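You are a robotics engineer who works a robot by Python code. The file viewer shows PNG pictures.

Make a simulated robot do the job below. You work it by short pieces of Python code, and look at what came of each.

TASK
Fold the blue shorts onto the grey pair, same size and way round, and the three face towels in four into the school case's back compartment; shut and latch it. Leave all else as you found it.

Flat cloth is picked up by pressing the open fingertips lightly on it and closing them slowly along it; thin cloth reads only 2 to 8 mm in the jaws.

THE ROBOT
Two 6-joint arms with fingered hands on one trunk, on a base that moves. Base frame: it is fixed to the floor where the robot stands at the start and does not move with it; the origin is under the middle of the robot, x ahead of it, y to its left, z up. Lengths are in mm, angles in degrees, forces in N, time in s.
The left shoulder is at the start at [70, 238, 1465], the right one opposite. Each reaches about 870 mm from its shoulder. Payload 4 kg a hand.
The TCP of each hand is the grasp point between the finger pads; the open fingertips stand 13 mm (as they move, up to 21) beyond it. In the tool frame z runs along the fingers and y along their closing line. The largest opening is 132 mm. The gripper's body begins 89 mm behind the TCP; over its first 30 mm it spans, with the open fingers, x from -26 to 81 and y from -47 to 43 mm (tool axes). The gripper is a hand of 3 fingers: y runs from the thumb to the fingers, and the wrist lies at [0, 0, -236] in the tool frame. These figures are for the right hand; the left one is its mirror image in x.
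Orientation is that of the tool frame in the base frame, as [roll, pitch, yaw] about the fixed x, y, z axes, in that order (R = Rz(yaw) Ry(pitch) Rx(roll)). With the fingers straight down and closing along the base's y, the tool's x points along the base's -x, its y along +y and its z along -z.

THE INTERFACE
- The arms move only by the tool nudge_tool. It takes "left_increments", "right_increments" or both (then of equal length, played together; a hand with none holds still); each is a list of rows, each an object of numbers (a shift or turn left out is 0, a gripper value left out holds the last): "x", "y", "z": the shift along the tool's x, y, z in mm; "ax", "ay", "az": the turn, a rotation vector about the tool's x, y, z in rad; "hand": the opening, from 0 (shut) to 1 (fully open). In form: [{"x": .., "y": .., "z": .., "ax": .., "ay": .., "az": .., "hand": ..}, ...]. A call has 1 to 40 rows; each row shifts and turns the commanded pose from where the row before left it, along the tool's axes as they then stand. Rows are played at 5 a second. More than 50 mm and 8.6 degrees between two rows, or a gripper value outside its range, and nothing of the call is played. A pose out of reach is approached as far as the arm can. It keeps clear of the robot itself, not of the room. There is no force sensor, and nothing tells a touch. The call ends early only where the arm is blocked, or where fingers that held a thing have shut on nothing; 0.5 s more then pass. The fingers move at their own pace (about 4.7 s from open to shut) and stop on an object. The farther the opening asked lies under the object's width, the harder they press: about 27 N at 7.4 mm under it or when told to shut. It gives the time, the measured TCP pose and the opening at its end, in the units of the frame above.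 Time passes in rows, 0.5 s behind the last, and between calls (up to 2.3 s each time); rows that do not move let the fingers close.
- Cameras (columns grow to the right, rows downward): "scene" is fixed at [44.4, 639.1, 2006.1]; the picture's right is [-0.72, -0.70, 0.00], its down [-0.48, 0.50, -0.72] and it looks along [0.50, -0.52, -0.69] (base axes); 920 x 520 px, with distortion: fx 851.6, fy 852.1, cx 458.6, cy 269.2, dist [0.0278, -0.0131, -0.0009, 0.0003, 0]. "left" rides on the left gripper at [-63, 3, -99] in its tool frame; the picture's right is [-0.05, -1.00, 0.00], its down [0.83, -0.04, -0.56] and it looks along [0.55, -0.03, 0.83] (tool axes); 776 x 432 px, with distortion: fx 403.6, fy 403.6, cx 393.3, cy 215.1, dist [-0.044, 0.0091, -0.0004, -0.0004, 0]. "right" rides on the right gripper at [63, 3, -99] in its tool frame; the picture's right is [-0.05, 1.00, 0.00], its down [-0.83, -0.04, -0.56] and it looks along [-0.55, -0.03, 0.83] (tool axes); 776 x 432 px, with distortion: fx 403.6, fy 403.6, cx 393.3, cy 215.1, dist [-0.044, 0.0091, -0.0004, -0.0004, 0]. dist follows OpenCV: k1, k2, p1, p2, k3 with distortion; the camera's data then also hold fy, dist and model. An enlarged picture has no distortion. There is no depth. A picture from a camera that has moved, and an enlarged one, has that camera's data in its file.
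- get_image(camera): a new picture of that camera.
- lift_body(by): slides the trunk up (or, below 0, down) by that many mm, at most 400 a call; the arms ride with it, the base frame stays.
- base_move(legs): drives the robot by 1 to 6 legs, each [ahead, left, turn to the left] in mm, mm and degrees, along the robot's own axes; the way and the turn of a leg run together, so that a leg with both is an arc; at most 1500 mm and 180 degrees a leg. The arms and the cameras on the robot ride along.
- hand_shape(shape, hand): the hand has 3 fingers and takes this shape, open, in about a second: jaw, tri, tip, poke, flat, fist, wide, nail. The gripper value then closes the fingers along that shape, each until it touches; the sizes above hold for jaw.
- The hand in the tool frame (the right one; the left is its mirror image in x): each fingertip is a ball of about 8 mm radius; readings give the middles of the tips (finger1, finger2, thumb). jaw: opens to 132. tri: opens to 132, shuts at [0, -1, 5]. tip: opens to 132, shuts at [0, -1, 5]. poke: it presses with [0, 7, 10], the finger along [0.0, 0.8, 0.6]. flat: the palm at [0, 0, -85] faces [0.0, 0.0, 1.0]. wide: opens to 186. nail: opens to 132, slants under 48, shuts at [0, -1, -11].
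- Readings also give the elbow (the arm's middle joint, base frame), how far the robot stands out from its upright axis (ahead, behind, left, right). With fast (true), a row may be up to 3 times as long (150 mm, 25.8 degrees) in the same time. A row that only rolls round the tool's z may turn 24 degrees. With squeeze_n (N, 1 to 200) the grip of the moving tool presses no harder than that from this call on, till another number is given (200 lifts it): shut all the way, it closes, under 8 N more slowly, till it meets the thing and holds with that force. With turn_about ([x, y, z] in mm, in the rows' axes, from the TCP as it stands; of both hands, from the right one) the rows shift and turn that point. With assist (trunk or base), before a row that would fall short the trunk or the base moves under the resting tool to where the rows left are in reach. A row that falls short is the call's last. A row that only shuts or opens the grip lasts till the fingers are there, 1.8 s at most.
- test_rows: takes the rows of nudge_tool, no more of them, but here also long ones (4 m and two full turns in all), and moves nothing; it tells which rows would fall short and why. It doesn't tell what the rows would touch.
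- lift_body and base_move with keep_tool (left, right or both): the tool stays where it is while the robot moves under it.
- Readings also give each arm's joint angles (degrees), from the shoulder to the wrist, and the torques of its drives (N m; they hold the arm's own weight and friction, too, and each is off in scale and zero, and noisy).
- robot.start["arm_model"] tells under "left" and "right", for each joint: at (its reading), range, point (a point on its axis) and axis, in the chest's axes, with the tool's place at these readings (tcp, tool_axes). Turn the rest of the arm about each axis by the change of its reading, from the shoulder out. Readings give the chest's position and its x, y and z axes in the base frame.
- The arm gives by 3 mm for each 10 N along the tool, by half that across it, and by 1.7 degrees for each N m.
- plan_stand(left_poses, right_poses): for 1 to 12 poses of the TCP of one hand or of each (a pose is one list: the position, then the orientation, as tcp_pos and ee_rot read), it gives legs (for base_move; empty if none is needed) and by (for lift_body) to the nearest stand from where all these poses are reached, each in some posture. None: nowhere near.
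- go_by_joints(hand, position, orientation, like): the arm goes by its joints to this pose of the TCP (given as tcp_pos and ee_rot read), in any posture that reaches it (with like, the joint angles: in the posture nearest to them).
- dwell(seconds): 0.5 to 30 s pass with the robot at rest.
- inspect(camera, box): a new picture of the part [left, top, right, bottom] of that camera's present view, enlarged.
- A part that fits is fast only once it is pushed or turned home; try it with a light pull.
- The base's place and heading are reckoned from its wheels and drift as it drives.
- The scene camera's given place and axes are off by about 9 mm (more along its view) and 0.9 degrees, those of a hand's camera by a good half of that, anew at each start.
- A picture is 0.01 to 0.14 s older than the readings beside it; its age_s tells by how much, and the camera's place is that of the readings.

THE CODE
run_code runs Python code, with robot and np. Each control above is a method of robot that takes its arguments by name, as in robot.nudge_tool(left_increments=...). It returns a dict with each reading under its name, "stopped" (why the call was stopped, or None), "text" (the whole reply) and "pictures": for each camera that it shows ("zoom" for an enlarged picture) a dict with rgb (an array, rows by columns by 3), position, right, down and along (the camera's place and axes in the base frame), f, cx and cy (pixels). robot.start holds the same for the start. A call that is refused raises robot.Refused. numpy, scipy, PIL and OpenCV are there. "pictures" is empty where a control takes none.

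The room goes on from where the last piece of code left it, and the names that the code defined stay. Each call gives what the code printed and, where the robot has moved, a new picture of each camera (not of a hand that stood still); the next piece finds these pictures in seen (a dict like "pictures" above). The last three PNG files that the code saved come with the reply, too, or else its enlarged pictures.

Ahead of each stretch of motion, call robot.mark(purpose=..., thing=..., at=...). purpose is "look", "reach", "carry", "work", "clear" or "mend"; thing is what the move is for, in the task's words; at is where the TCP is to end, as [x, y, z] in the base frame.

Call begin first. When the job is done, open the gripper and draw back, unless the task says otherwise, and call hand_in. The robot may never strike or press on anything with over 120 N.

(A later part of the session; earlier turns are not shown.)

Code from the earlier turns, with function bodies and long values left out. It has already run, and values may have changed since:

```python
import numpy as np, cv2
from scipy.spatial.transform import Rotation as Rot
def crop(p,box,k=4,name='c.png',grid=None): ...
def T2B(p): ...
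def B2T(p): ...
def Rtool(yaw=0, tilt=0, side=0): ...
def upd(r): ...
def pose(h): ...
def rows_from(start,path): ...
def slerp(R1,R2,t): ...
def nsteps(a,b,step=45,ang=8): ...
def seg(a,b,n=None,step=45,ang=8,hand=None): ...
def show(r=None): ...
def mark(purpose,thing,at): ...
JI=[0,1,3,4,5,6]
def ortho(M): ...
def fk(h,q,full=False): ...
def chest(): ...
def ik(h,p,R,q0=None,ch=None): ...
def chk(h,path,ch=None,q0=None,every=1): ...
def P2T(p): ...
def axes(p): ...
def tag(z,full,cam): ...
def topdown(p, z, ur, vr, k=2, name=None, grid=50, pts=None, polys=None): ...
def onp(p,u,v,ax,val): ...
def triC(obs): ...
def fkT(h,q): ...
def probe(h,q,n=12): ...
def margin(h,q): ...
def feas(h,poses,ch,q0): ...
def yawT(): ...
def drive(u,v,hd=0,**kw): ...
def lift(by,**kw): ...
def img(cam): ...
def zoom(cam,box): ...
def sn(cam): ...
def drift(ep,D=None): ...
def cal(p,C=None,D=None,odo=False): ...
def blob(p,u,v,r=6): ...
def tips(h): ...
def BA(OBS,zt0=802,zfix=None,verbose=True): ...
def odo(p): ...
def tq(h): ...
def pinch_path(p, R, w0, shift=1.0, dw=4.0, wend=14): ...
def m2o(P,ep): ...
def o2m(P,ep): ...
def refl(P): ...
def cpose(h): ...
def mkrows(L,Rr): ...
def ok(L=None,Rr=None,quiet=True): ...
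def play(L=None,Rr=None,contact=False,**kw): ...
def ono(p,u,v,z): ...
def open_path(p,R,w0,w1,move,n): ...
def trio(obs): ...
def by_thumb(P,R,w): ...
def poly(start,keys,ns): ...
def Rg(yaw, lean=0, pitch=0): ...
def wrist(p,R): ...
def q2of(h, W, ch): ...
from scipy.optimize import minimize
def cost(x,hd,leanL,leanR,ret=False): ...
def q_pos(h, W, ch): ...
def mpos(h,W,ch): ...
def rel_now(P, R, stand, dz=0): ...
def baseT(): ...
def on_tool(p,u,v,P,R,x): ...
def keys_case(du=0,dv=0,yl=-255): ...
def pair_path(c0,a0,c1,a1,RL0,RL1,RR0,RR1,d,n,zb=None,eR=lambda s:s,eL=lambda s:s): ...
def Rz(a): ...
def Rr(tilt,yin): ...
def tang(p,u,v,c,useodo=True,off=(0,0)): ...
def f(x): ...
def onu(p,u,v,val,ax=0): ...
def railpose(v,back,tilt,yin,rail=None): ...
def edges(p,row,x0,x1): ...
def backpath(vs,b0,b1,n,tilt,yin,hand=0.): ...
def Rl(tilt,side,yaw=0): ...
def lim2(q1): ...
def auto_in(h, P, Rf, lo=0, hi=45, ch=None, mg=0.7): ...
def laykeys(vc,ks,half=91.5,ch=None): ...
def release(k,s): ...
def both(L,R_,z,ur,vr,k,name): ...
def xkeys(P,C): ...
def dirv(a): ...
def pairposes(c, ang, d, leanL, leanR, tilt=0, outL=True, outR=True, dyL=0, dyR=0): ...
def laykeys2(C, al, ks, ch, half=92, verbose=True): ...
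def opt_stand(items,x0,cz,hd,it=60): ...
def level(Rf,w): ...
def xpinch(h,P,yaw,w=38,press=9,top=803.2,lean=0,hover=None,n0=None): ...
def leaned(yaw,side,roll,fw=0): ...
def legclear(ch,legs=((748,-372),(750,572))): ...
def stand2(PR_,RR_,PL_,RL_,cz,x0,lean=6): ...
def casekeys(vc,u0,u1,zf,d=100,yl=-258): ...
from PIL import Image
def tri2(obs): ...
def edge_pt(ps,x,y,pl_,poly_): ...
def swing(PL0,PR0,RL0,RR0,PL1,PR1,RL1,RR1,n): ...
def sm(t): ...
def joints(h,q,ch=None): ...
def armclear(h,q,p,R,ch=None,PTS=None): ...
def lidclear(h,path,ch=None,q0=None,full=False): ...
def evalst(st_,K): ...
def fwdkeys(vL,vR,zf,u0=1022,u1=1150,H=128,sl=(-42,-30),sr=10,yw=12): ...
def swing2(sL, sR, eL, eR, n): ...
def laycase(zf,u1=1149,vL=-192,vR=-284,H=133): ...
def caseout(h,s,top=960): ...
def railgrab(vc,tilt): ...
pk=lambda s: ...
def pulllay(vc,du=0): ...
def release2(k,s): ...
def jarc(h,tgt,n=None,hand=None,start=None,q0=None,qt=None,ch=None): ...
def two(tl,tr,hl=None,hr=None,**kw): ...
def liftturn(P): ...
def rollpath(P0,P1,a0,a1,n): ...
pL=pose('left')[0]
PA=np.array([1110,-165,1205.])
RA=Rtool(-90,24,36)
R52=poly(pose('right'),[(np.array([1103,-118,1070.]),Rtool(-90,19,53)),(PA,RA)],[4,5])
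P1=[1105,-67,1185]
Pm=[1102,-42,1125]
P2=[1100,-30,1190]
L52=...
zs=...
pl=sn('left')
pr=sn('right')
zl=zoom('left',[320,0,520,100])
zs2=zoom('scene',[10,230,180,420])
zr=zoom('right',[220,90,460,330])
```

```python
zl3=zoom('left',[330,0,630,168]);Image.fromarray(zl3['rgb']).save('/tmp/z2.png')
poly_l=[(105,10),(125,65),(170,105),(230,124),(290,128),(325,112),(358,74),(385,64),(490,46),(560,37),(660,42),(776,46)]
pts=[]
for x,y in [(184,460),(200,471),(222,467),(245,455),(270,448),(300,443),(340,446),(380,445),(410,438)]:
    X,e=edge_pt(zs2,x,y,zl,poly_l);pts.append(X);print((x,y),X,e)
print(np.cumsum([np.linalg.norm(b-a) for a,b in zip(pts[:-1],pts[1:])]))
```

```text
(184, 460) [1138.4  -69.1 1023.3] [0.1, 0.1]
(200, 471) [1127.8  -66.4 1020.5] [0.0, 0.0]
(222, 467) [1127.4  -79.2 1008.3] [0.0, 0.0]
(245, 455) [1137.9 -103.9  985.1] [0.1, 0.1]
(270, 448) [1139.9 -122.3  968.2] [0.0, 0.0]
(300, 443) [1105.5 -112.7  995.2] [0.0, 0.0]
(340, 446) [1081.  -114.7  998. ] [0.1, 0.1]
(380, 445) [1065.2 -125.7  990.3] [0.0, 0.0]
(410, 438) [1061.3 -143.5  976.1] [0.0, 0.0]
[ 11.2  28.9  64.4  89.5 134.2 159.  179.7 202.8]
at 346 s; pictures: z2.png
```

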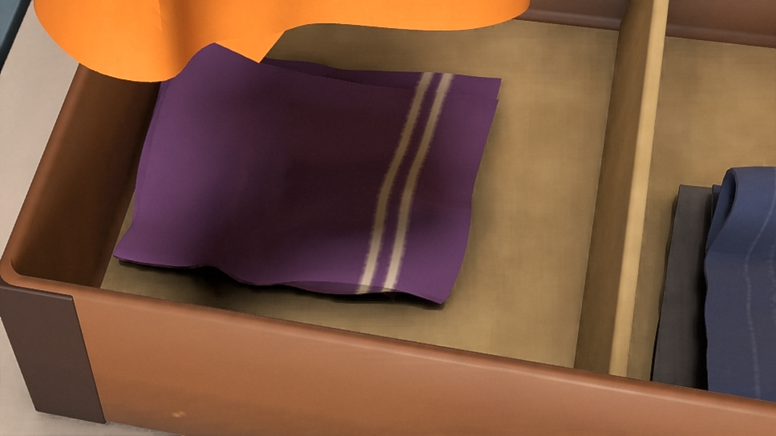

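```python
RG=Rtool(-90,12,-62);PG=np.array([1123,-87,1042.])
L53=poly(pose('left'),[(PG-RG[:,2]*50,RG,54/132),(PG,RG,48/132)],[3,4])
if ok(L53,None):
    mark('mend','orange face towel',PG);play(L53,None)
    zs2=zoom('scene',[0,300,180,470]);Image.fromarray(zs2['rgb']).save('/tmp/z1.png')
```

```text
t 350.6 stopped None base [420.7, 83.8, 24.7] T [ 412.8 -138.2 1310. ]
left [1123.   -87.7 1041.9] z [0.21, -0.86, -0.46] y [0.98, 0.18, 0.1] w 47.6 q [47.2, 8.2, 0.0, 54.6, 65.9, -83.7, 10.7]
right [1109.9 -165.6 1205.5] z [0.4, 0.54, -0.74] y [0.91, -0.24, 0.33] w 5.6 q [63.5, -16.9, 0.0, 66.5, 21.3, -98.4, 25.1]
at 351 s; pictures: scene, left, z1.png
```

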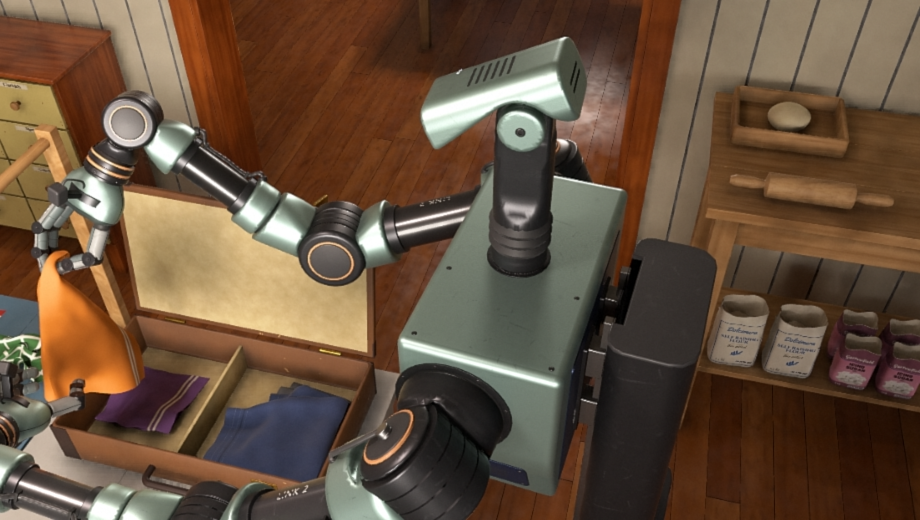

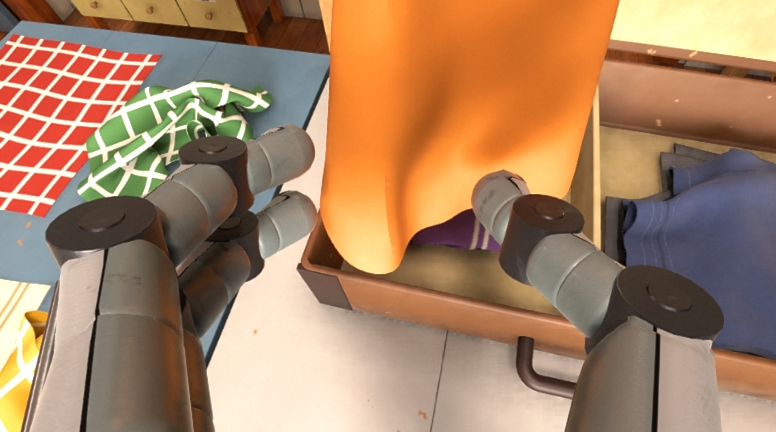

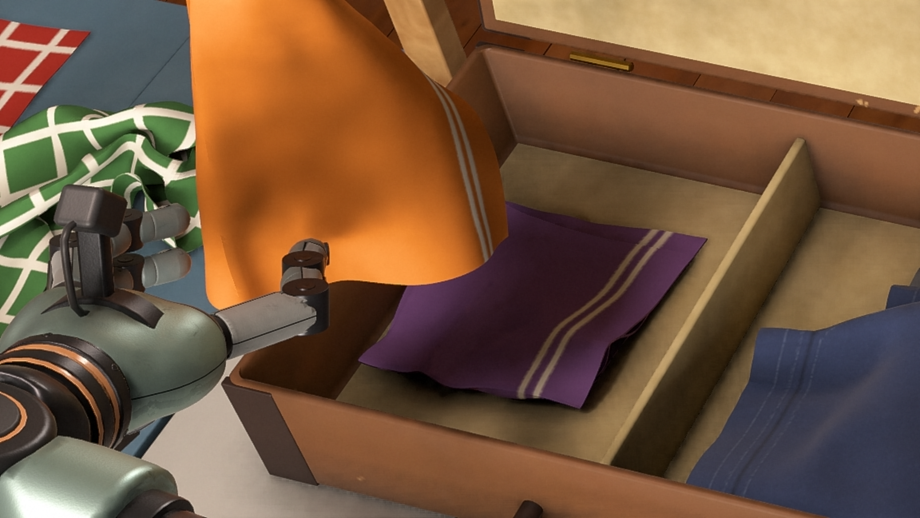

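```python
p,R=pose('left')
Lc=[(p+R[:,1]*min(6,i*1.5),R,max(0,w)/132) for i,w in enumerate([41,35,29,23,16,0,0,0,0])]
mark('mend','orange face towel',Lc[-1][0]);play(Lc,None)
def lim2(q1): return np.interp(q1,[-30,-10,5,20,25,33,40,49,60,70],[-8.3,-9.3,-9.6,-9.8,-10.5,-13.2,-15.3,-17.8,-21.0,-22.5])
def sidelay(C,psi,half=94,sl=(-34,-36),sr=(14,34),tl=(24,16),tr=(24,14),S=140):
    # C: where the fold's middle ends (TCP line); the drag runs along d
    M=Rz(psi);d=M@[-1,0,0];e=M@[0,1,0];K=[]
    for s,z,f in ((S,1000,0),(S,947,0),(S-8,918,.05),(88,908,.35),(44,868,.7),(0,828,1)):
        c=np.array([C[0],C[1],z])-d*s;I=lambda a:a[0]+(a[1]-a[0])*f
        K.append(((c+e*half,Rtool(-90+psi,I(tl),I(sl))),(c-e*half+[0,0,5*f],Rtool(-90+psi,I(tr),I(sr)))))
    return K
def pinchposes(Pf,Ph,lean=7):
    d=np.r_[np.array(Pf)[:2]-np.array(Ph)[:2],0];d/=np.linalg.norm(d);a=np.degrees(np.arctan2(d[1],d[0]))-90
    return Rz(a)@Rtool(-270,0,-lean),Rz(a)@Rtool(-90,0,lean)
def evalside(xc,yc,psi,cz,**kw):
    ch=[3,0,cz,0];d=Rz(psi)@[-1,0,0];c=np.array([xc,yc,0.]);Pf=c+d*58;Ph=c-d*58;C=Pf-d*8
    K=sidelay(C,psi,**kw);RL,RR=pinchposes(Pf,Ph)
    m1,q1=feas('left',[k[0] for k in K],ch,[50,-10,0,50,20,-80,-60]);m2,q2=feas('right',[k[1] for k in K],ch,[40,-5,0,80,20,-90,-60])
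    m3,q3=feas('left',[(Pf+[0,0,z],RL) for z in(812,900)],ch,[50,-10,0,50,0,-90,-150]);m4,q4=feas('right',[(Ph+[0,0,z],RR) for z in(812,900)],ch,[50,-10,0,50,0,-90,30])
    print((xc,yc,psi,cz),np.round([m1,m2,m3,m4],1),'L',q1[0][JI],q1[-1][JI],'R',q2[0][JI],q2[-1][JI],'pinch',q3[0][JI],q3[1][JI],q4[0][JI])
np.set_printoptions(linewidth=250)
for a_ in [(630,10,-75,1230),(640,10,-78,1230),(635,10,-78,1250),(630,15,-72,1220)]: evalside(*a_)
```

```text
t 353.6 stopped None base [420.7, 83.8, 24.7] T [ 412.8 -137.9 1310. ]
left [1129.2  -85.8 1042. ] z [0.21, -0.86, -0.46] y [0.98, 0.18, 0.1] w 8.7 q [48.9, 8.3, 0.0, 51.7, 65.8, -83.3, 9.5]
right [1109.9 -165.3 1205.5] z [0.4, 0.54, -0.74] y [0.91, -0.24, 0.33] w 5.6 q [63.5, -16.9, 0.0, 66.5, 21.3, -98.4, 25.1]
(630, 10, -75, 1230) [  2.7 -27.5  -0.8   3.8] L [ 59.8 -17.9  48.2  15.6 -76.6 -53.8] [ 47.7  -2.2  42.9  34.  -73.7 -73.2] R [  28.8  -22.1  111.9  -10.5 -115.    77.8] [ 13.6 -23.   93.7  11.4 -91.8  83.3] pinch [  41.5  -16.2   57.4   -5.8  -97.2 -155.3] [  45.6  -17.7   66.3   -6.4 -110.1 -154.9] [ 58.8 -15.4  26.4  -0.9 -86.4  -1.7]
(640, 10, -78, 1230) [  3.4 -26.4   1.1   2.7] L [ 62.3 -17.9  43.5  16.1 -74.2 -56.8] [ 53.1  -2.5  33.   34.8 -69.7 -78.6] R [  29.7  -22.1  110.7  -10.4 -115.    81.3] [ 15.7 -23.   90.7  11.3 -90.6  86.9] pinch [  45.3  -15.3   51.2   -4.2  -94.8 -157.7] [  48.7  -16.6   60.9   -4.7 -108.  -157.2] [ 63.6 -15.   17.3   0.4 -81.7   1.4]
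(635, 10, -78, 1250) [  2.7 -24.2   0.4  -1. ] L [ 59.4 -18.1  45.2  15.6 -73.3 -57.6] [ 52.5  -2.4  30.4  35.5 -67.1 -80.6] R [  26.8  -22.1  111.4  -10.2 -113.4   80.6] [ 13.8 -23.   89.7  11.1 -87.8  85.6] pinch [  43.8  -15.2   50.2   -4.4  -92.4 -157.9] [  46.4  -16.7   61.4   -5.2 -106.2 -157.6] [ 65.1 -14.8  10.8   0.9 -76.5   1.3]
(630, 15, -72, 1220) [  3.9 -29.6  -0.9   4. ] L [ 60.7 -16.7  48.7  16.7 -78.  -50.9] [ 46.2  -1.3  47.4  34.3 -76.5 -69. ] R [  30.6  -22.2  110.6  -10.7 -115.    75.4] [ 14.  -23.   95.   11.6 -93.5  80.8] pinch [  40.6  -16.3   60.9   -6.2  -99.4 -152.8] [  45.3  -17.7   68.9   -6.8 -111.9 -152.3] [ 62.  -15.8  22.   -0.3 -85.5  -3.9]
at 354 s; pictures: scene, left
```

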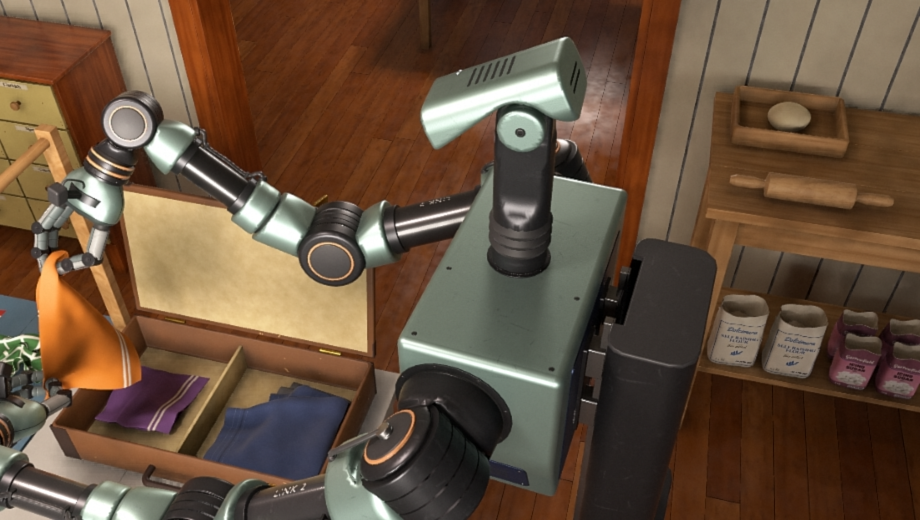

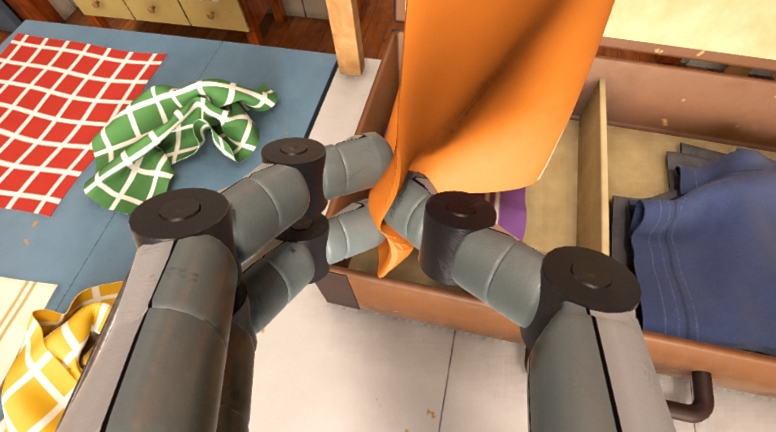

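```python
def Rdir(z,n):
    z=np.array(z,float);z/=np.linalg.norm(z);y=np.array(n,float);y=y-z*(y@z);y/=np.linalg.norm(y);return np.stack([np.cross(y,z),y,z],1)
def slantlay(st,C,psi,half=94,S=150,zl=((.55,-.45),(.45,-.35)),zr=((.6,.33),(.5,.5))):
    # robot frame: C is where the middle of the hands' line ends; returns keys in the table frame
    M=Rz(psi);d=M@[-1,0,0];e=M@[0,1,0];K=[];B=Rz(st[2]);o=np.array([st[0],st[1],0.])
    for s,z,f in ((S,1020,0),(S,947,0),(S-9,917,.05),(88,908,.4),(44,868,.7),(0,828,1)):
        c=np.array([C[0],C[1],z])-d*s;k=[]
        for sg,zz in((1,zl),(-1,zr)):
            a=np.array(zz[0])+(np.array(zz[1])-np.array(zz[0]))*f;zv=np.r_[a,-np.sqrt(1-a@a)]
            k.append((o+B@(c+sg*e*half),B@Rdir(zv,np.cross(zv,e)*-1 if np.cross(zv,e)@d>0 else np.cross(zv,e))))
        K.append(tuple(k))
    return K
def evalsl(C,psi,cz,**kw):
    K=slantlay([0,0,0],C,psi,**kw);ch=[3,0,cz,0]
    m1,q1=feas('left',[k[0] for k in K],ch,[50,-10,0,50,20,-80,-60]);m2,q2=feas('right',[k[1] for k in K],ch,[40,-5,0,80,20,-90,-60])
    print(C,psi,cz,np.round([m1,m2],1),'L',q1[0][JI],q1[1][JI],q1[-1][JI],'R',q2[0][JI],q2[3][JI],q2[-1][JI],np.round(K[-1][1][1][:,1],2))
for a_ in [((620,0),-45,1310),((620,-20),-45,1310),((630,-25),-50,1310),((640,-25),-55,1310),((640,-25),-55,1240),((640,-40),-60,1240)]: evalsl(*a_)
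```

```text
(620, 0) -45 1310 [-45.    0.6] L [ 62.4 -16.3  30.3  14.7 -53.5 -36. ] [ 65.8 -15.5  10.7  21.2 -37.4 -43.6] [ 60.4  -8.1   2.   24.2 -38.2 -54.2] R [ 26.7   2.4  97.6  21.7 -85.2  45.1] [ 13.7  -2.6  94.9  22.1 -72.8  41.6] [  3.3  -8.9  91.7  24.9 -64.4  38.3] [ 0.7 -0.7 -0. ]
(620, -20) -45 1310 [-42.1   4. ] L [ 66.2 -17.9  22.8  14.3 -49.2 -34.9] [ 65.6 -17.2  10.7  18.8 -36.4 -41. ] [ 60.3 -10.1   2.   21.5 -37.1 -51. ] R [ 26.7   6.1  97.4  25.3 -84.8  45.4] [ 13.7   0.9  95.   25.5 -72.7  41.9] [  3.3  -5.6  92.2  28.1 -64.7  38.6] [ 0.7 -0.7 -0. ]
(630, -25) -50 1310 [-28.1   3.9] L [ 72.3 -19.2  10.7  15.6 -42.2 -38.2] [ 65.5 -18.8  10.7  16.5 -35.1 -42.2] [ 60.7 -11.1   2.   20.  -35.9 -53.4] R [ 25.9   7.7  98.5  26.9 -84.9  52.4] [ 13.5   1.6  95.2  26.2 -72.8  48.8] [  4.1  -5.7  91.2  28.  -64.6  45.7] [ 0.6 -0.8 -0.1]
(640, -25) -55 1310 [-36.4   3. ] L [ 72.2 -20.3  10.7  14.2 -41.1 -40.3] [ 65.4 -19.9  10.7  14.9 -34.2 -44.1] [ 61.  -11.5   2.   19.2 -35.1 -56.5] R [ 25.    8.2  99.8  27.3 -85.2  59.5] [ 13.3   1.3  95.5  25.9 -72.8  55.7] [  5.   -6.6  90.   27.1 -64.3  52.6] [ 0.6 -0.8 -0.2]
(640, -25) -55 1240 [-40.6   1.6] L [ 78.9 -20.5  10.7  14.3 -47.6 -37.2] [ 71.9 -20.3  10.7  14.2 -40.8 -40.4] [ 67.8 -11.9   2.   17.3 -43.7 -52.5] R [ 32.2   8.7 103.1  28.  -94.8  63.5] [ 17.4   1.5 103.2  25.1 -83.6  60.8] [  6.3  -8.1 101.1  23.7 -75.5  58.3] [ 0.6 -0.8 -0.2]
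(640, -40) -60 1240 [-32.7   3. ] L [ 78.9 -23.   10.3  12.  -46.3 -38. ] [ 71.6 -22.8  10.7  11.  -39.7 -40.6] [ 67.8 -13.9   2.   14.9 -42.3 -53.7] R [ 30.   12.7 106.4  31.9 -95.1  72.1] [ 15.6   4.3 105.6  27.6 -83.8  68.6] [  5.6  -6.6 102.2  25.  -75.7  65.3] [ 0.5 -0.8 -0.2]
at 354 s; pictures: none, as the robot has not moved
```

```python
kw=dict(zl=((.6,-.52),(.55,-.4)),zr=((.62,.25),(.52,.48)))
for a_ in [((595,-30),-55,1240),((595,-30),-55,1280),((600,-35),-60,1240),((600,-45),-65,1240),((600,-55),-75,1240)]: evalsl(*a_,**kw)
```

```text
(595, -30) -55 1240 [-10.1  -0.4] L [ 53.5 -23.   53.4  10.5 -61.8 -38. ] [ 49.1 -22.7  47.7  11.1 -52.3 -41.5] [ 25.1 -15.9  74.4   8.9 -63.8 -49.4] R [  26.1    7.6  115.2   22.2 -100.2   62. ] [  9.7  -0.2 114.4  19.9 -86.4  59. ] [ -2.5  -9.8 111.   21.5 -76.   55.7] [ 0.6 -0.8 -0.1]
(595, -30) -55 1280 [-7.   0.8] L [ 50.6 -23.   51.1  10.4 -56.9 -39.8] [ 49.1 -21.7  40.8  13.7 -45.6 -44.4] [ 24.9 -14.8  67.7  10.9 -57.1 -51.2] R [ 21.1   7.3 113.7  21.5 -94.   60.1] [  6.6  -0.2 110.3  20.2 -79.7  56.5] [ -3.7  -8.6 104.9  23.5 -69.3  53. ] [ 0.6 -0.8 -0.1]
(600, -35) -60 1240 [-20.4  -0.8] L [ 56.6 -23.   47.5  12.4 -59.3 -41.5] [ 52.2 -23.   41.7  12.5 -49.4 -44.9] [ 27.3 -16.8  70.5   7.9 -62.1 -52.6] R [  24.7    9.5  117.4   24.1 -100.6   69.9] [  8.8   0.4 115.6  20.4 -86.6  66.1] [ -2.4 -10.3 110.8  21.1 -76.   62.4] [ 0.5 -0.8 -0.2]
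(600, -45) -65 1240 [-36.   -0.3] L [ 60.2 -23.   40.5  15.4 -56.5 -45.7] [ 56.7 -23.   33.   16.2 -45.7 -49.8] [ 28.6 -18.5  67.7   6.  -60.4 -55.7] R [  22.6   13.1  120.6   27.5 -100.6   79. ] [  7.    2.2 117.8  21.9 -86.7  73.8] [ -3.   -9.8 111.6  21.6 -76.1  69.2] [ 0.4 -0.9 -0.3]
(600, -55) -75 1240 [-64.7  -1.9] L [ 80.9 -23.    2.   29.8 -39.8 -60.9] [ 72.9 -23.    2.   32.1 -31.9 -67.6] [ 64.4 -17.2   2.   17.4 -33.  -66.2] R [  18.5   17.1  126.9   30.9 -101.1   96.3] [  3.8   2.4 121.8  22.  -87.3  87.4] [ -4.1 -11.4 112.5  20.4 -76.3  80.7] [ 0.2 -0.9 -0.4]
at 354 s; pictures: none, as the robot has not moved
```

```python
def wq(h,W,ch):
    # analytic-like fast solve using q_pos
    return q_pos(h,W,ch)
def bestlean(h,P,ch,des,mg=1.0):
    def c(a):
        if a@a>.8: return 1e3+a@a
        z=np.r_[a,-np.sqrt(1-a@a)];q,e=q_pos(h,np.array(P)-236*z,ch)
        return ((a-des)**2).sum()*10+max(0,mg-(q[1]-lim2(q[0])))*3+max(0,20-q[2])*.3+e
    s=minimize(c,np.array(des,float),method='Nelder-Mead',options=dict(maxfev=45,initial_simplex=np.vstack([des,np.array(des)+np.eye(2)*.12])))
    return s.x,s.fun
def slantlay(st,cz,C,psi,half=94,S=150,verbose=True):
    M=Rz(psi);d=M@[-1,0,0];e=M@[0,1,0];K=[];B=Rz(st[2]);o=np.array([st[0],st[1],0.]);ch=[3,0,cz,0];log=[]
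    for s,z in ((S,1020),(S,947),(S-9,917),(88,908),(44,868),(0,828)):
        c=np.array([C[0],C[1],z])-d*s;k=[]
        for h,sg in(('left',1),('right',-1)):
            des=(-d*.5-sg*e*.15)[:2];P=c+sg*e*half
            a,f=bestlean(h,P,ch,des);zv=np.r_[a,-np.sqrt(1-a@a)];n=np.cross(zv,e);n=-n if n@d>0 else n
            k.append((o+B@P,B@Rdir(zv,n)));log.append((round(np.degrees(np.arctan2(-zv@d,-zv[2]))),round(np.degrees(np.arcsin(-sg*zv@e))),round(f,1)))
        K.append(tuple(k))
    if verbose: print(cz,C,psi,'L',log[0::2],'R',log[1::2])
    return K
import time;t0=time.time()
for a_ in [(1310,(590,-10),-45),(1380,(580,-10),-45),(1310,(590,-25),-55),(1380,(570,-15),-55)]: slantlay([0,0,0],*a_)
print(time.time()-t0)
```

```text
1310 (590, -10) -45 L [(37, 4, np.float64(0.2)), (42, 1, np.float64(0.5)), (43, 0, np.float64(0.5)), (31, 9, np.float64(0.0)), (30, 9, np.float64(0.0)), (30, 9, np.float64(0.0))] R [(19, 10, np.float64(0.4)), (17, 11, np.float64(0.4)), (15, 11, np.float64(0.6)), (2, 11, np.float64(2.3)), (-1, 28, np.float64(3.7)), (-7, 36, np.float64(5.4))]
1380 (580, -10) -45 L [(39, 3, np.float64(0.3)), (47, -5, np.float64(1.1)), (51, -9, np.float64(1.7)), (35, 4, np.float64(0.1)), (31, 8, np.float64(0.0)), (30, 9, np.float64(0.0))] R [(16, 11, np.float64(0.6)), (16, 13, np.float64(0.6)), (15, 14, np.float64(0.7)), (8, 23, np.float64(2.0)), (0, 27, np.float64(3.4)), (-3, 36, np.float64(4.9))]
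1310 (590, -25) -55 L [(43, 1, np.float64(0.5)), (47, -5, np.float64(1.1)), (47, -7, np.float64(1.2)), (35, 3, np.float64(0.2)), (32, 7, np.float64(0.0)), (30, 9, np.float64(0.0))] R [(16, 9, np.float64(0.5)), (15, 9, np.float64(0.6)), (12, 10, np.float64(0.9)), (-1, 9, np.float64(2.7)), (-12, 8, np.float64(5.0)), (-22, 3, np.float64(7.7))]
1380 (570, -15) -55 L [(40, 1, np.float64(0.4)), (51, -7, np.float64(1.4)), (54, -10, np.float64(3.3)), (36, 0, np.float64(0.3)), (33, 3, np.float64(0.1)), (32, 5, np.float64(0.0))] R [(10, 10, np.float64(1.1)), (12, 14, np.float64(1.0)), (12, 17, np.float64(1.1)), (1, 21, np.float64(2.9)), (-14, 14, np.float64(5.4)), (-22, -6, np.float64(8.1))]
16.28445839881897
at 354 s; pictures: none, as the robot has not moved
```

```python
ST1=[404,259,-5]
mark('carry','orange face towel',[915,135,828]);drive(*ST1)
b=baseT();KS=slantlay([b[0],b[1],b[2]],1310,(590,-18),-50,half=93)
def swingc(sL,sR,eL,eR,n):
    # the pair turns about its middle
    d0=sR[0]-sL[0];d1=eR[0]-eL[0];l0,l1=np.linalg.norm(d0),np.linalg.norm(d1);c0=(sL[0]+sR[0])/2;c1=(eL[0]+eR[0])/2
    rv=np.cross(d0,d1);an=np.arccos(d0@d1/l0/l1);rv=rv/np.linalg.norm(rv)*an;L=[];R_=[]
    for i in range(1,n+1):
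        s=sm(i/n);c=c0+(c1-c0)*s;d=Rot.from_rotvec(rv*s).apply(d0)/l0*(l0+(l1-l0)*s)
        L.append((c-d/2,slerp(sL[1],eL[1],s)));R_.append((c+d/2,slerp(sR[1],eR[1],s)))
    return L,R_
L54,R54=swingc(pose('left'),pose('right'),KS[0][0],KS[0][1],12)
ns=[2,2,3,3,3]
L55=poly(KS[0][0],[k[0] for k in KS[1:]],ns);R55=poly(KS[0][1],[k[1] for k in KS[1:]],ns)
chk('left',L54+L55,every=3);chk('right',R54+R55,every=3);print(ok(L54+L55,R54+R55))
```

```text
t 356.8 stopped None base [218.8, 420.1, 25.4] T [ 405.1  253.8 1310. ]
left [1120.7  312.7 1042.2] z [0.21, -0.86, -0.46] y [0.98, 0.19, 0.1] w 7.3 q [48.8, 8.3, 0.0, 51.8, 65.8, -83.3, 9.6]
right [1102.3  233.3 1205.5] z [0.4, 0.54, -0.74] y [0.92, -0.23, 0.33] w 5.6 q [63.5, -17.0, 0.0, 66.4, 21.3, -98.3, 25.1]
baseT [401.6 254.1  -4.6]
1310 (590, -18) -50 L [(41, 3, np.float64(0.3)), (44, -3, np.float64(0.7)), (44, -4, np.float64(0.8)), (33, 6, np.float64(0.0)), (30, 9, np.float64(0.0)), (30, 9, np.float64(0.0))] R [(18, 10, np.float64(0.4)), (16, 10, np.float64(0.5)), (14, 11, np.float64(0.7)), (0, 11, np.float64(2.5)), (-11, 10, np.float64(4.7)), (-12, 31, np.float64(5.9))]
0 [1123.6  304.6 1038.8] [ 50.8   7.   48.3  63.6 -82.7   5.2] err 0.0
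3 [1136.4  264.  1026.7] [ 56.1   1.4  40.7  52.8 -79.7 -10.6] err 0.0
6 [1148.1  206.4 1020.1] [ 61.7  -6.3  32.9  39.4 -73.  -26.9] err 0.0
9 [1151.7  147.7 1019.5] [ 66.  -13.8  26.1  27.1 -64.8 -38.4] err 0.0
12 [1150.8  120.   983.5] [ 62.9 -17.7  24.4  19.6 -54.8 -43.3] err 0.0
15 [1145.6  127.3  917. ] [ 57.  -17.5  22.   19.  -43.4 -46.5] err 0.0
18 [1115.   170.5  908. ] [ 59.6 -13.7  21.5  21.2 -60.7 -48.3] err 0.0
21 [1089.5  206.4  868. ] [ 52.3 -11.   29.6  21.7 -66.8 -50.5] err 0.0
24 [1064.   242.3  828. ] [ 42.1  -8.2  41.3  22.9 -69.5 -53.1] err 0.0
0 [1095.7  220.  1198.2] [ 61.7 -16.6  69.1  19.2 -99.9  26.4] err 0.0
3 [1064.9  159.3 1159.4] [  52.7  -16.1   83.4    8.1 -107.5   31.6] err 0.0
6 [1030.9   89.8 1102.2] [  43.3  -15.1   93.2   -5.4 -111.4   35.7] err 0.0
9 [1007.    34.4 1045.5] [  36.7  -13.6   95.   -16.  -110.2   40.8] err 0.0
12 [999.2  12.3 983.5] [  31.6  -11.8   91.6  -18.1 -104.3   45.6] err 0.0
15 [994.   19.6 917. ] [ 27.2 -10.2  86.5 -13.4 -96.8  48.5] err 0.0
18 [963.3  62.9 908. ] [  26.7  -10.    86.8   -2.7 -104.4   52.9] err 0.0
21 [937.8  98.7 868. ] [  25.7   -9.7   80.2    5.7 -104.5   56.5] err 0.0
24 [912.3 134.6 828. ] [  6.6  -8.6  93.8  19.7 -82.6  53.5] err 0.0
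True
at 359 s; pictures: scene, right, left
```

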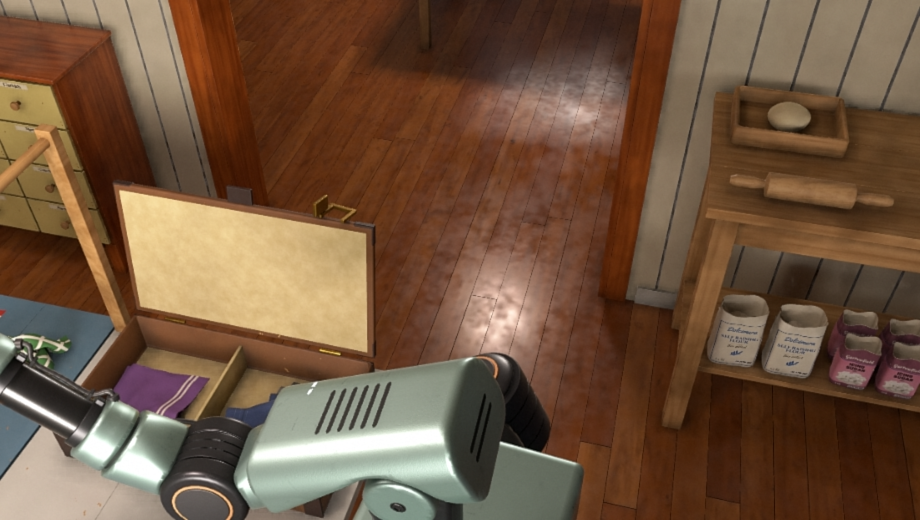

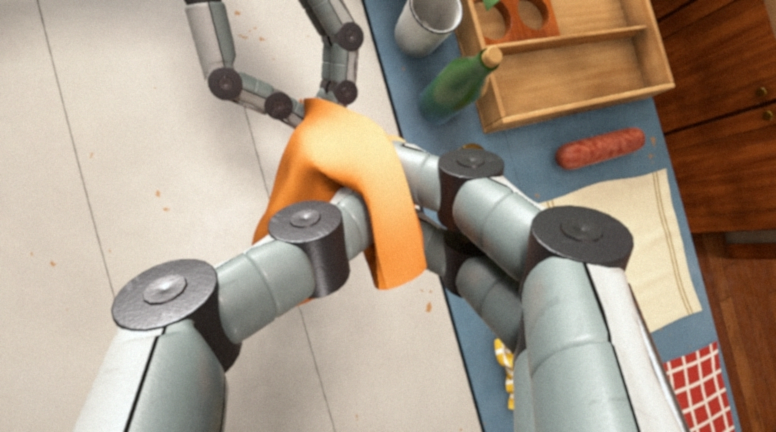

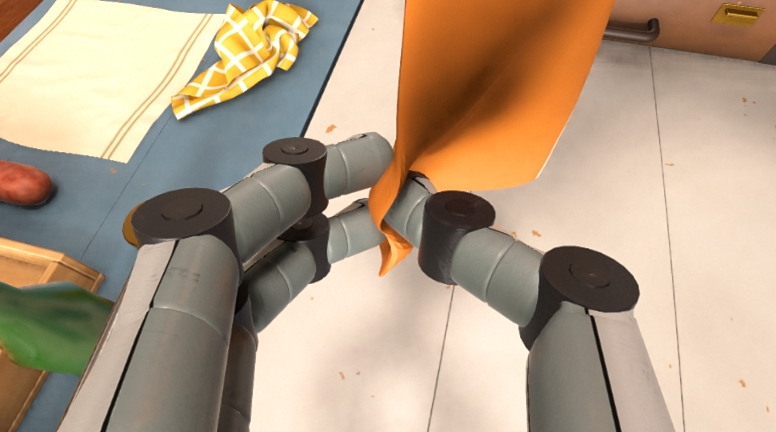

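```python
play(L54,R54)
```

```text
t 365.1 stopped None base [218.8, 420.1, 25.4] T [ 404.5  252.8 1310. ]
left [1150.2  120.6 1020.1] z [0.33, -0.56, -0.76] y [0.44, -0.62, 0.65] w 7.0 q [65.4, -17.4, 0.0, 27.5, 20.4, -62.9, -41.9]
right [ 998.6   12.1 1019.6] z [0.32, -0.14, -0.94] y [0.55, -0.78, 0.3] w 5.6 q [34.2, -13.0, 0.0, 94.6, -20.4, -109.1, 43.8]
at 365 s; pictures: scene, right, left
```

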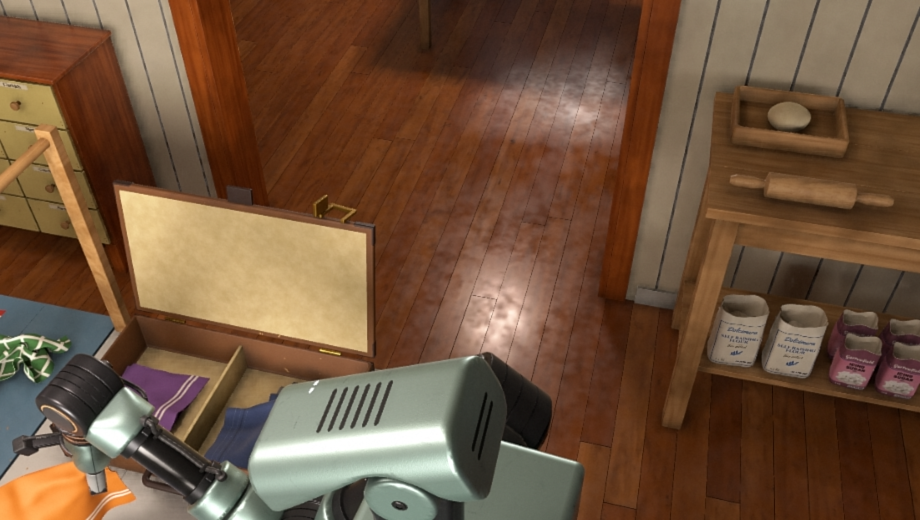

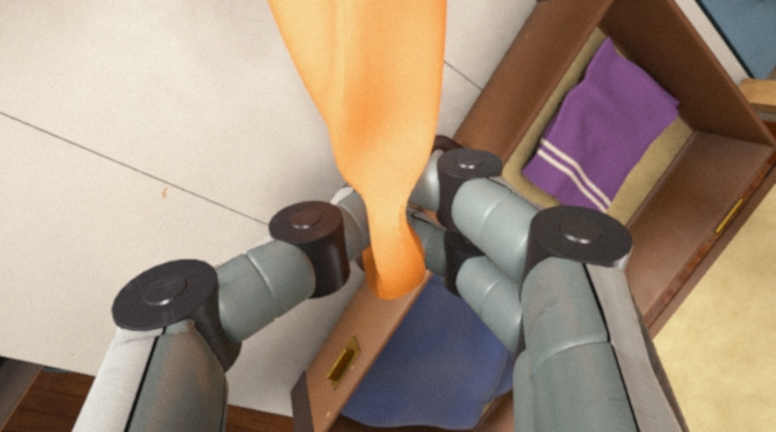

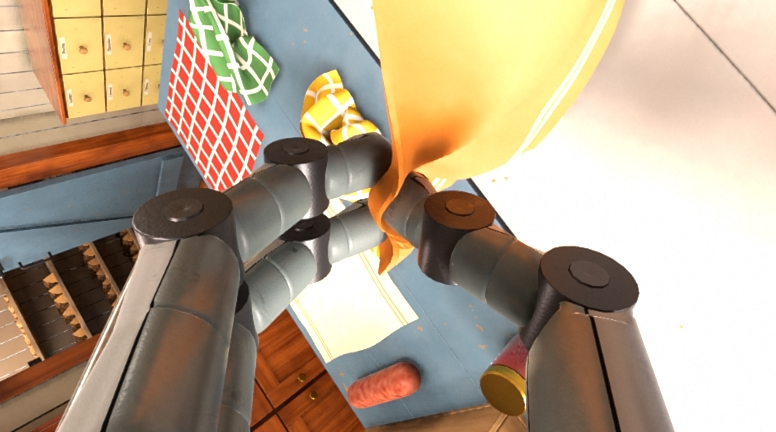

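```python
zs=zoom('scene',[0,420,180,520]);Image.fromarray(zs['rgb']).save('/tmp/z1.png')
L55=poly(pose('left'),[k[0] for k in KS[1:]],ns);R55=poly(pose('right'),[k[1] for k in KS[1:]],ns)
if ok(L55,R55):
    mark('work','orange face towel',R55[-1][0]);play(L55,R55)
```

```text
t 371.1 stopped None base [218.8, 420.1, 25.4] T [ 403.5  252.9 1310. ]
left [1062.1  242.3  828.2] z [0.17, -0.49, -0.85] y [0.5, -0.7, 0.5] w 7.0 q [40.8, -8.3, 0.0, 43.7, 22.5, -70.6, -52.5]
right [913.3 135.7 827.8] z [0.32, 0.45, -0.83] y [0.56, -0.8, -0.21] w 5.6 q [6.3, -8.9, 0.0, 94.1, 19.5, -82.5, 53.7]
at 371 s; pictures: scene, right, left, z1.png
```

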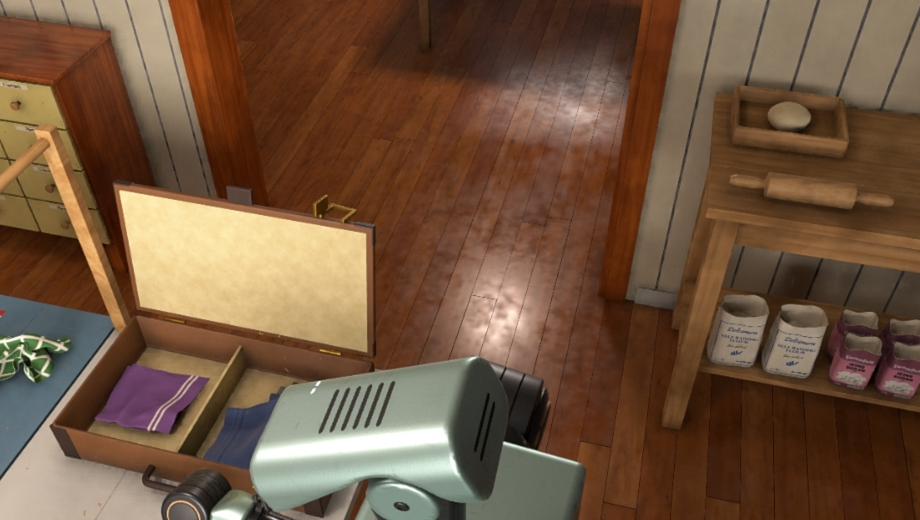

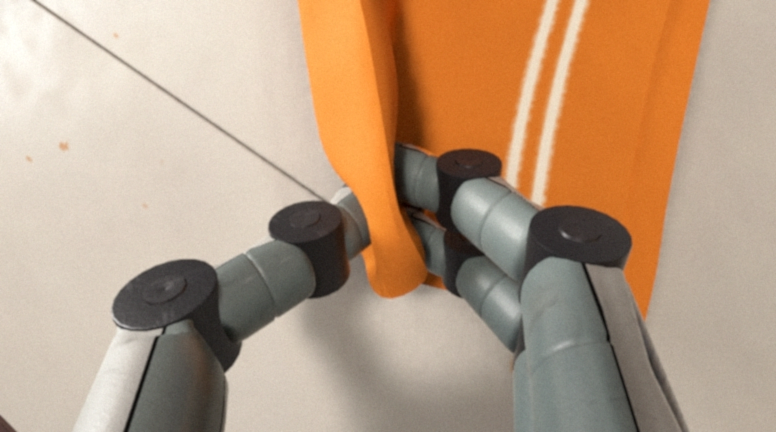

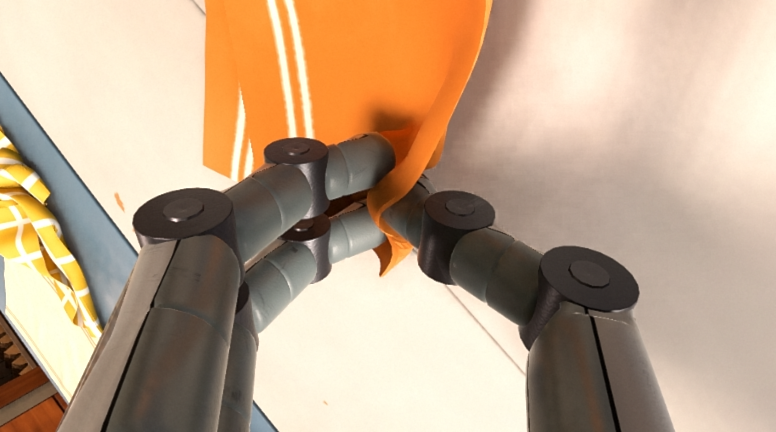

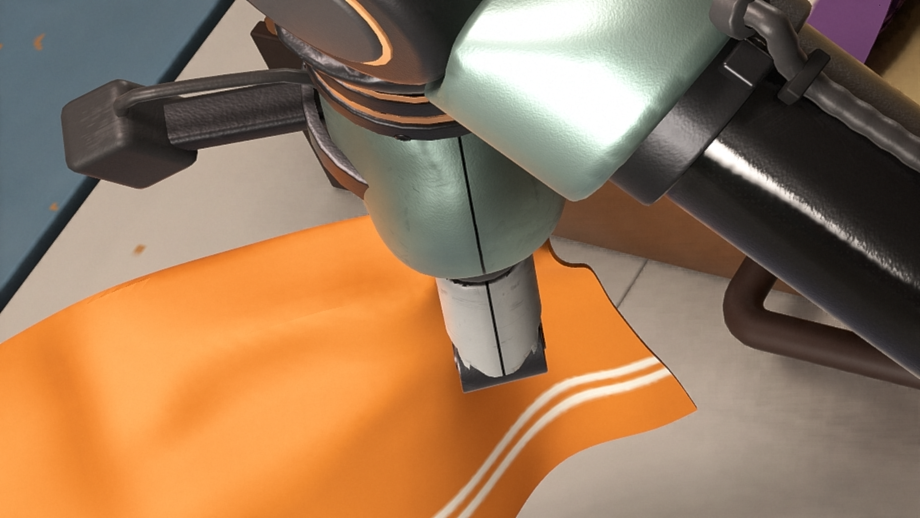

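```python
dS=Rz(-50+baseT()[2])@np.array([-1.,0,0]);eS=Rz(-50+baseT()[2])@np.array([0,1.,0])
def rel3(h,out):
    p,R=pose(h);up=np.array([0,0,1.])
    return poly((p,R),[(p+dS*(5 if h=='left' else 2)+up*7,R,30/132),(p+dS*(30 if h=='left' else 12)+up*38+out*.3,R,40/132),(p+dS*(35 if h=='left' else 5)+up*105+out,R,44/132)],[4,3,2])
L56=rel3('left',eS*10);R56=rel3('right',np.array([10,-25,0.]))
if ok(L56,R56):
    mark('clear','orange face towel',R56[-1][0]);play(L56,R56)
    pl=img('left');pr=img('right')
    topdown(odo(pl),803,(850,1220),(-30,340),k=2,name='/tmp/z2.png');topdown(odo(pr),803,(850,1220),(-30,340),k=2,name='/tmp/z3.png')
```

```text
["right hand would fall short: row 6, 7 (row 6: the arm would meet the robot's body; short by 5.0 mm and 0.0 degrees; another posture of the arm reaches the last pose; with assist the robot looks for a place from which the rows are in reach)"]
at 371 s; pictures: scene
```

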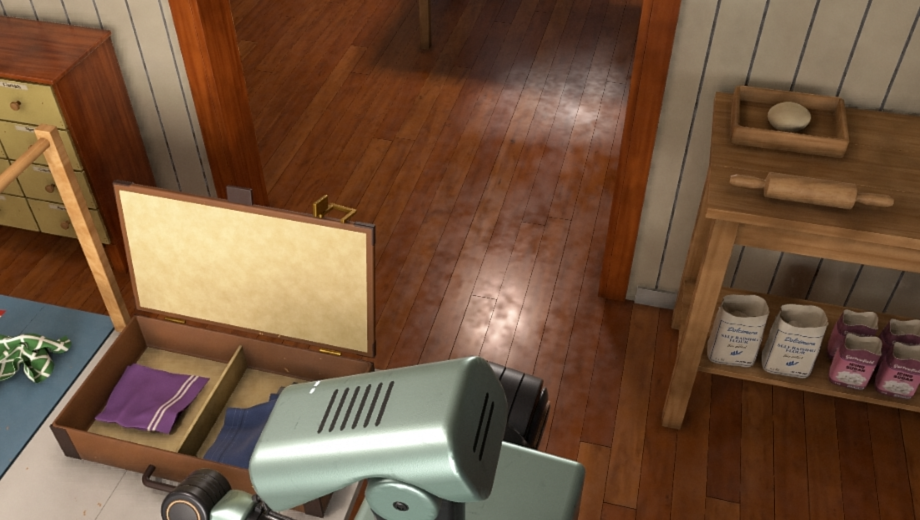

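```python
p,R=pose('right');up=np.array([0,0,1.])
R56=poly((p,R),[(p+up*7,R,30/132),(p+dS*4+up*38-eS*8,R,40/132),(p+up*105+[6,-30,0],R,44/132)],[4,3,2])
if ok(L56,R56):
    mark('clear','orange face towel',R56[-1][0]);play(L56,R56)
    pl=img('left');pr=img('right')
    topdown(odo(pl),803,(850,1220),(-30,340),k=2,name='/tmp/z2.png');topdown(odo(pr),803,(850,1220),(-30,340),k=2,name='/tmp/z3.png')
```

```text
t 374.2 stopped None base [218.8, 420.1, 25.4] T [ 403.6  253.1 1310. ]
left [1051.4  275.6  932.6] z [0.17, -0.49, -0.85] y [0.5, -0.7, 0.5] w 44.5 q [37.0, -6.3, 0.0, 69.7, 22.8, -91.7, -45.3]
right [918.7 105.7 932.8] z [0.32, 0.44, -0.84] y [0.56, -0.8, -0.21] w 42.6 q [12.4, -4.7, 0.0, 106.7, 23.7, -99.4, 61.9]
at 374 s; pictures: scene, right, left, z2.png, z3.png
```

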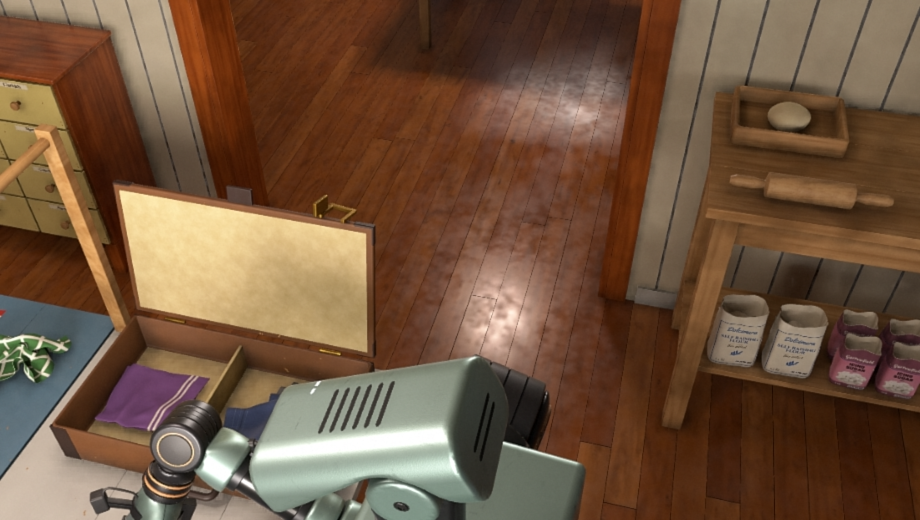

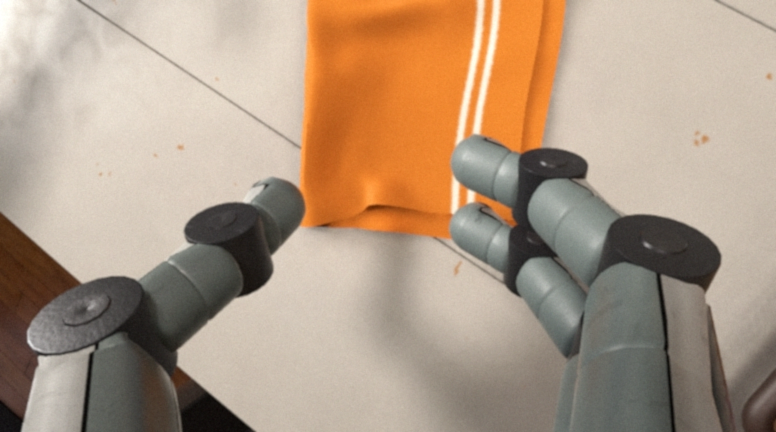

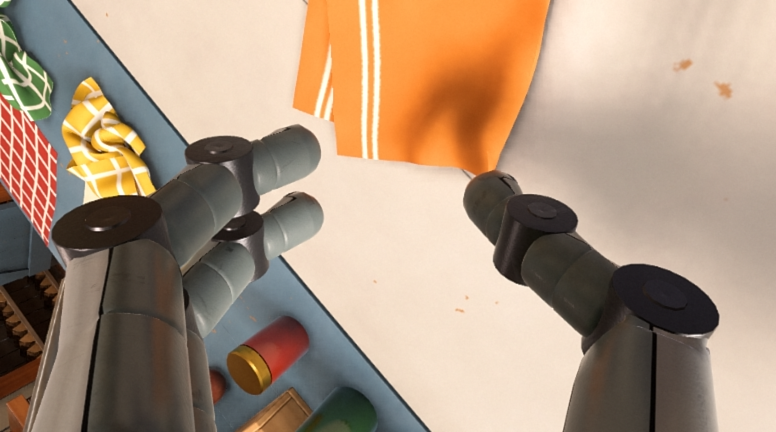

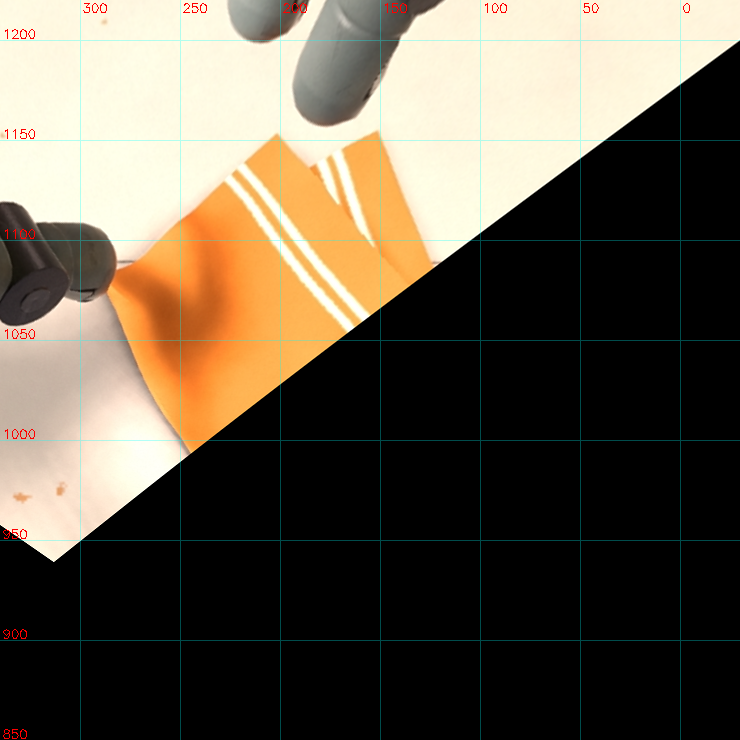

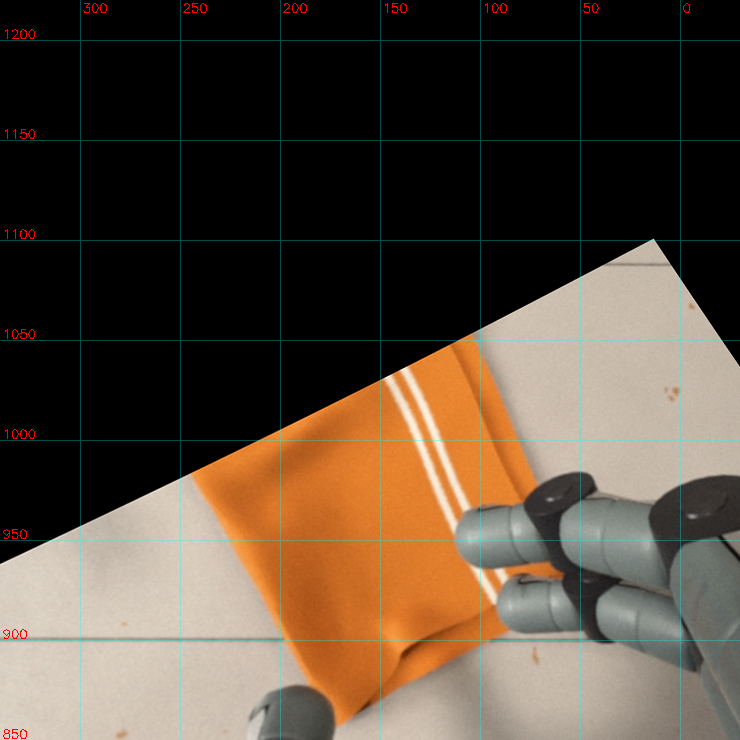

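```python
STF=[508,104,16];chF=[511,105,1230,16]
Pc=np.array([1130,215.]);yawc=-138.6   # closing along the flap's side edge, thumb toward the fold
print(np.round(Rg(yawc)[:,1],2))
RH=(np.array([Pc[0]-6,Pc[1]-4,885.]),Rg(yawc,0))
print(feas('right',[RH,(np.r_[Pc,808.],Rg(yawc)),(np.r_[Pc+[0,-50],815.],Rg(yawc-16))],chF,[55,-15,0,30,0,-85,80]))
LW=(np.array([STF[0],STF[1],0])+Rz(16)@[590,175,925],Rz(16)@Rtool(-240,8,-7))
print(feas('left',[LW],chF,[40,-5,0,70,0,-100,-140]))
tl=rel_now(*LW,STF,-80);tr=rel_now(*RH,STF,-80)
L57,R57=two(tl,tr,40/132,22/132);print(len(L57),[np.round(p[0]).tolist() for p in L57[::3]],[np.round(p[0]).tolist() for p in R57[::3]],ok(L57,R57))
```

```text
[ 0.7 -0.8  0. ]
(np.float64(-1.3834075394874872), [array([  49.1,  -19.2,    0. ,   56.8,  -13. , -107.2,   75.5]), array([ 49.2, -17.6,   0. ,  42.9, -11.4, -93.5,  77.4]), array([  42.6,  -14. ,    0. ,   57.2,  -10.4, -100.6,   88.2])])
(np.float64(-15.123744600891852), [array([  36.3,   -5.6,    0. ,   88.3,    2.4, -115. , -145.3])])
Traceback (most recent call last):
  File "code182", line 10, in <module>
    L57,R57=two(tl,tr,40/132,22/132);print(len(L57),[np.round(p[0]).tolist() for p in L57[::3]],[np.round(p[0]).tolist() for p in R57[::3]],ok(L57,R57))
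            ~~~^^^^^^^^^^^^^^^^^^^^^
  File "code153", line 17, in two
    n=max(len(jarc('left',tl)),len(jarc('right',tr)))
              ~~~~^^^^^^^^^^^
  File "code153", line 6, in jarc
    assert e2<1,(e2,qb)
           ^^^^
AssertionError: (14.970135844813901, array([  36.4,   -5.5,    0. ,   88.4,    2.4, -115. , -145.3]))
at 374 s; pictures: none, as the robot has not moved
```

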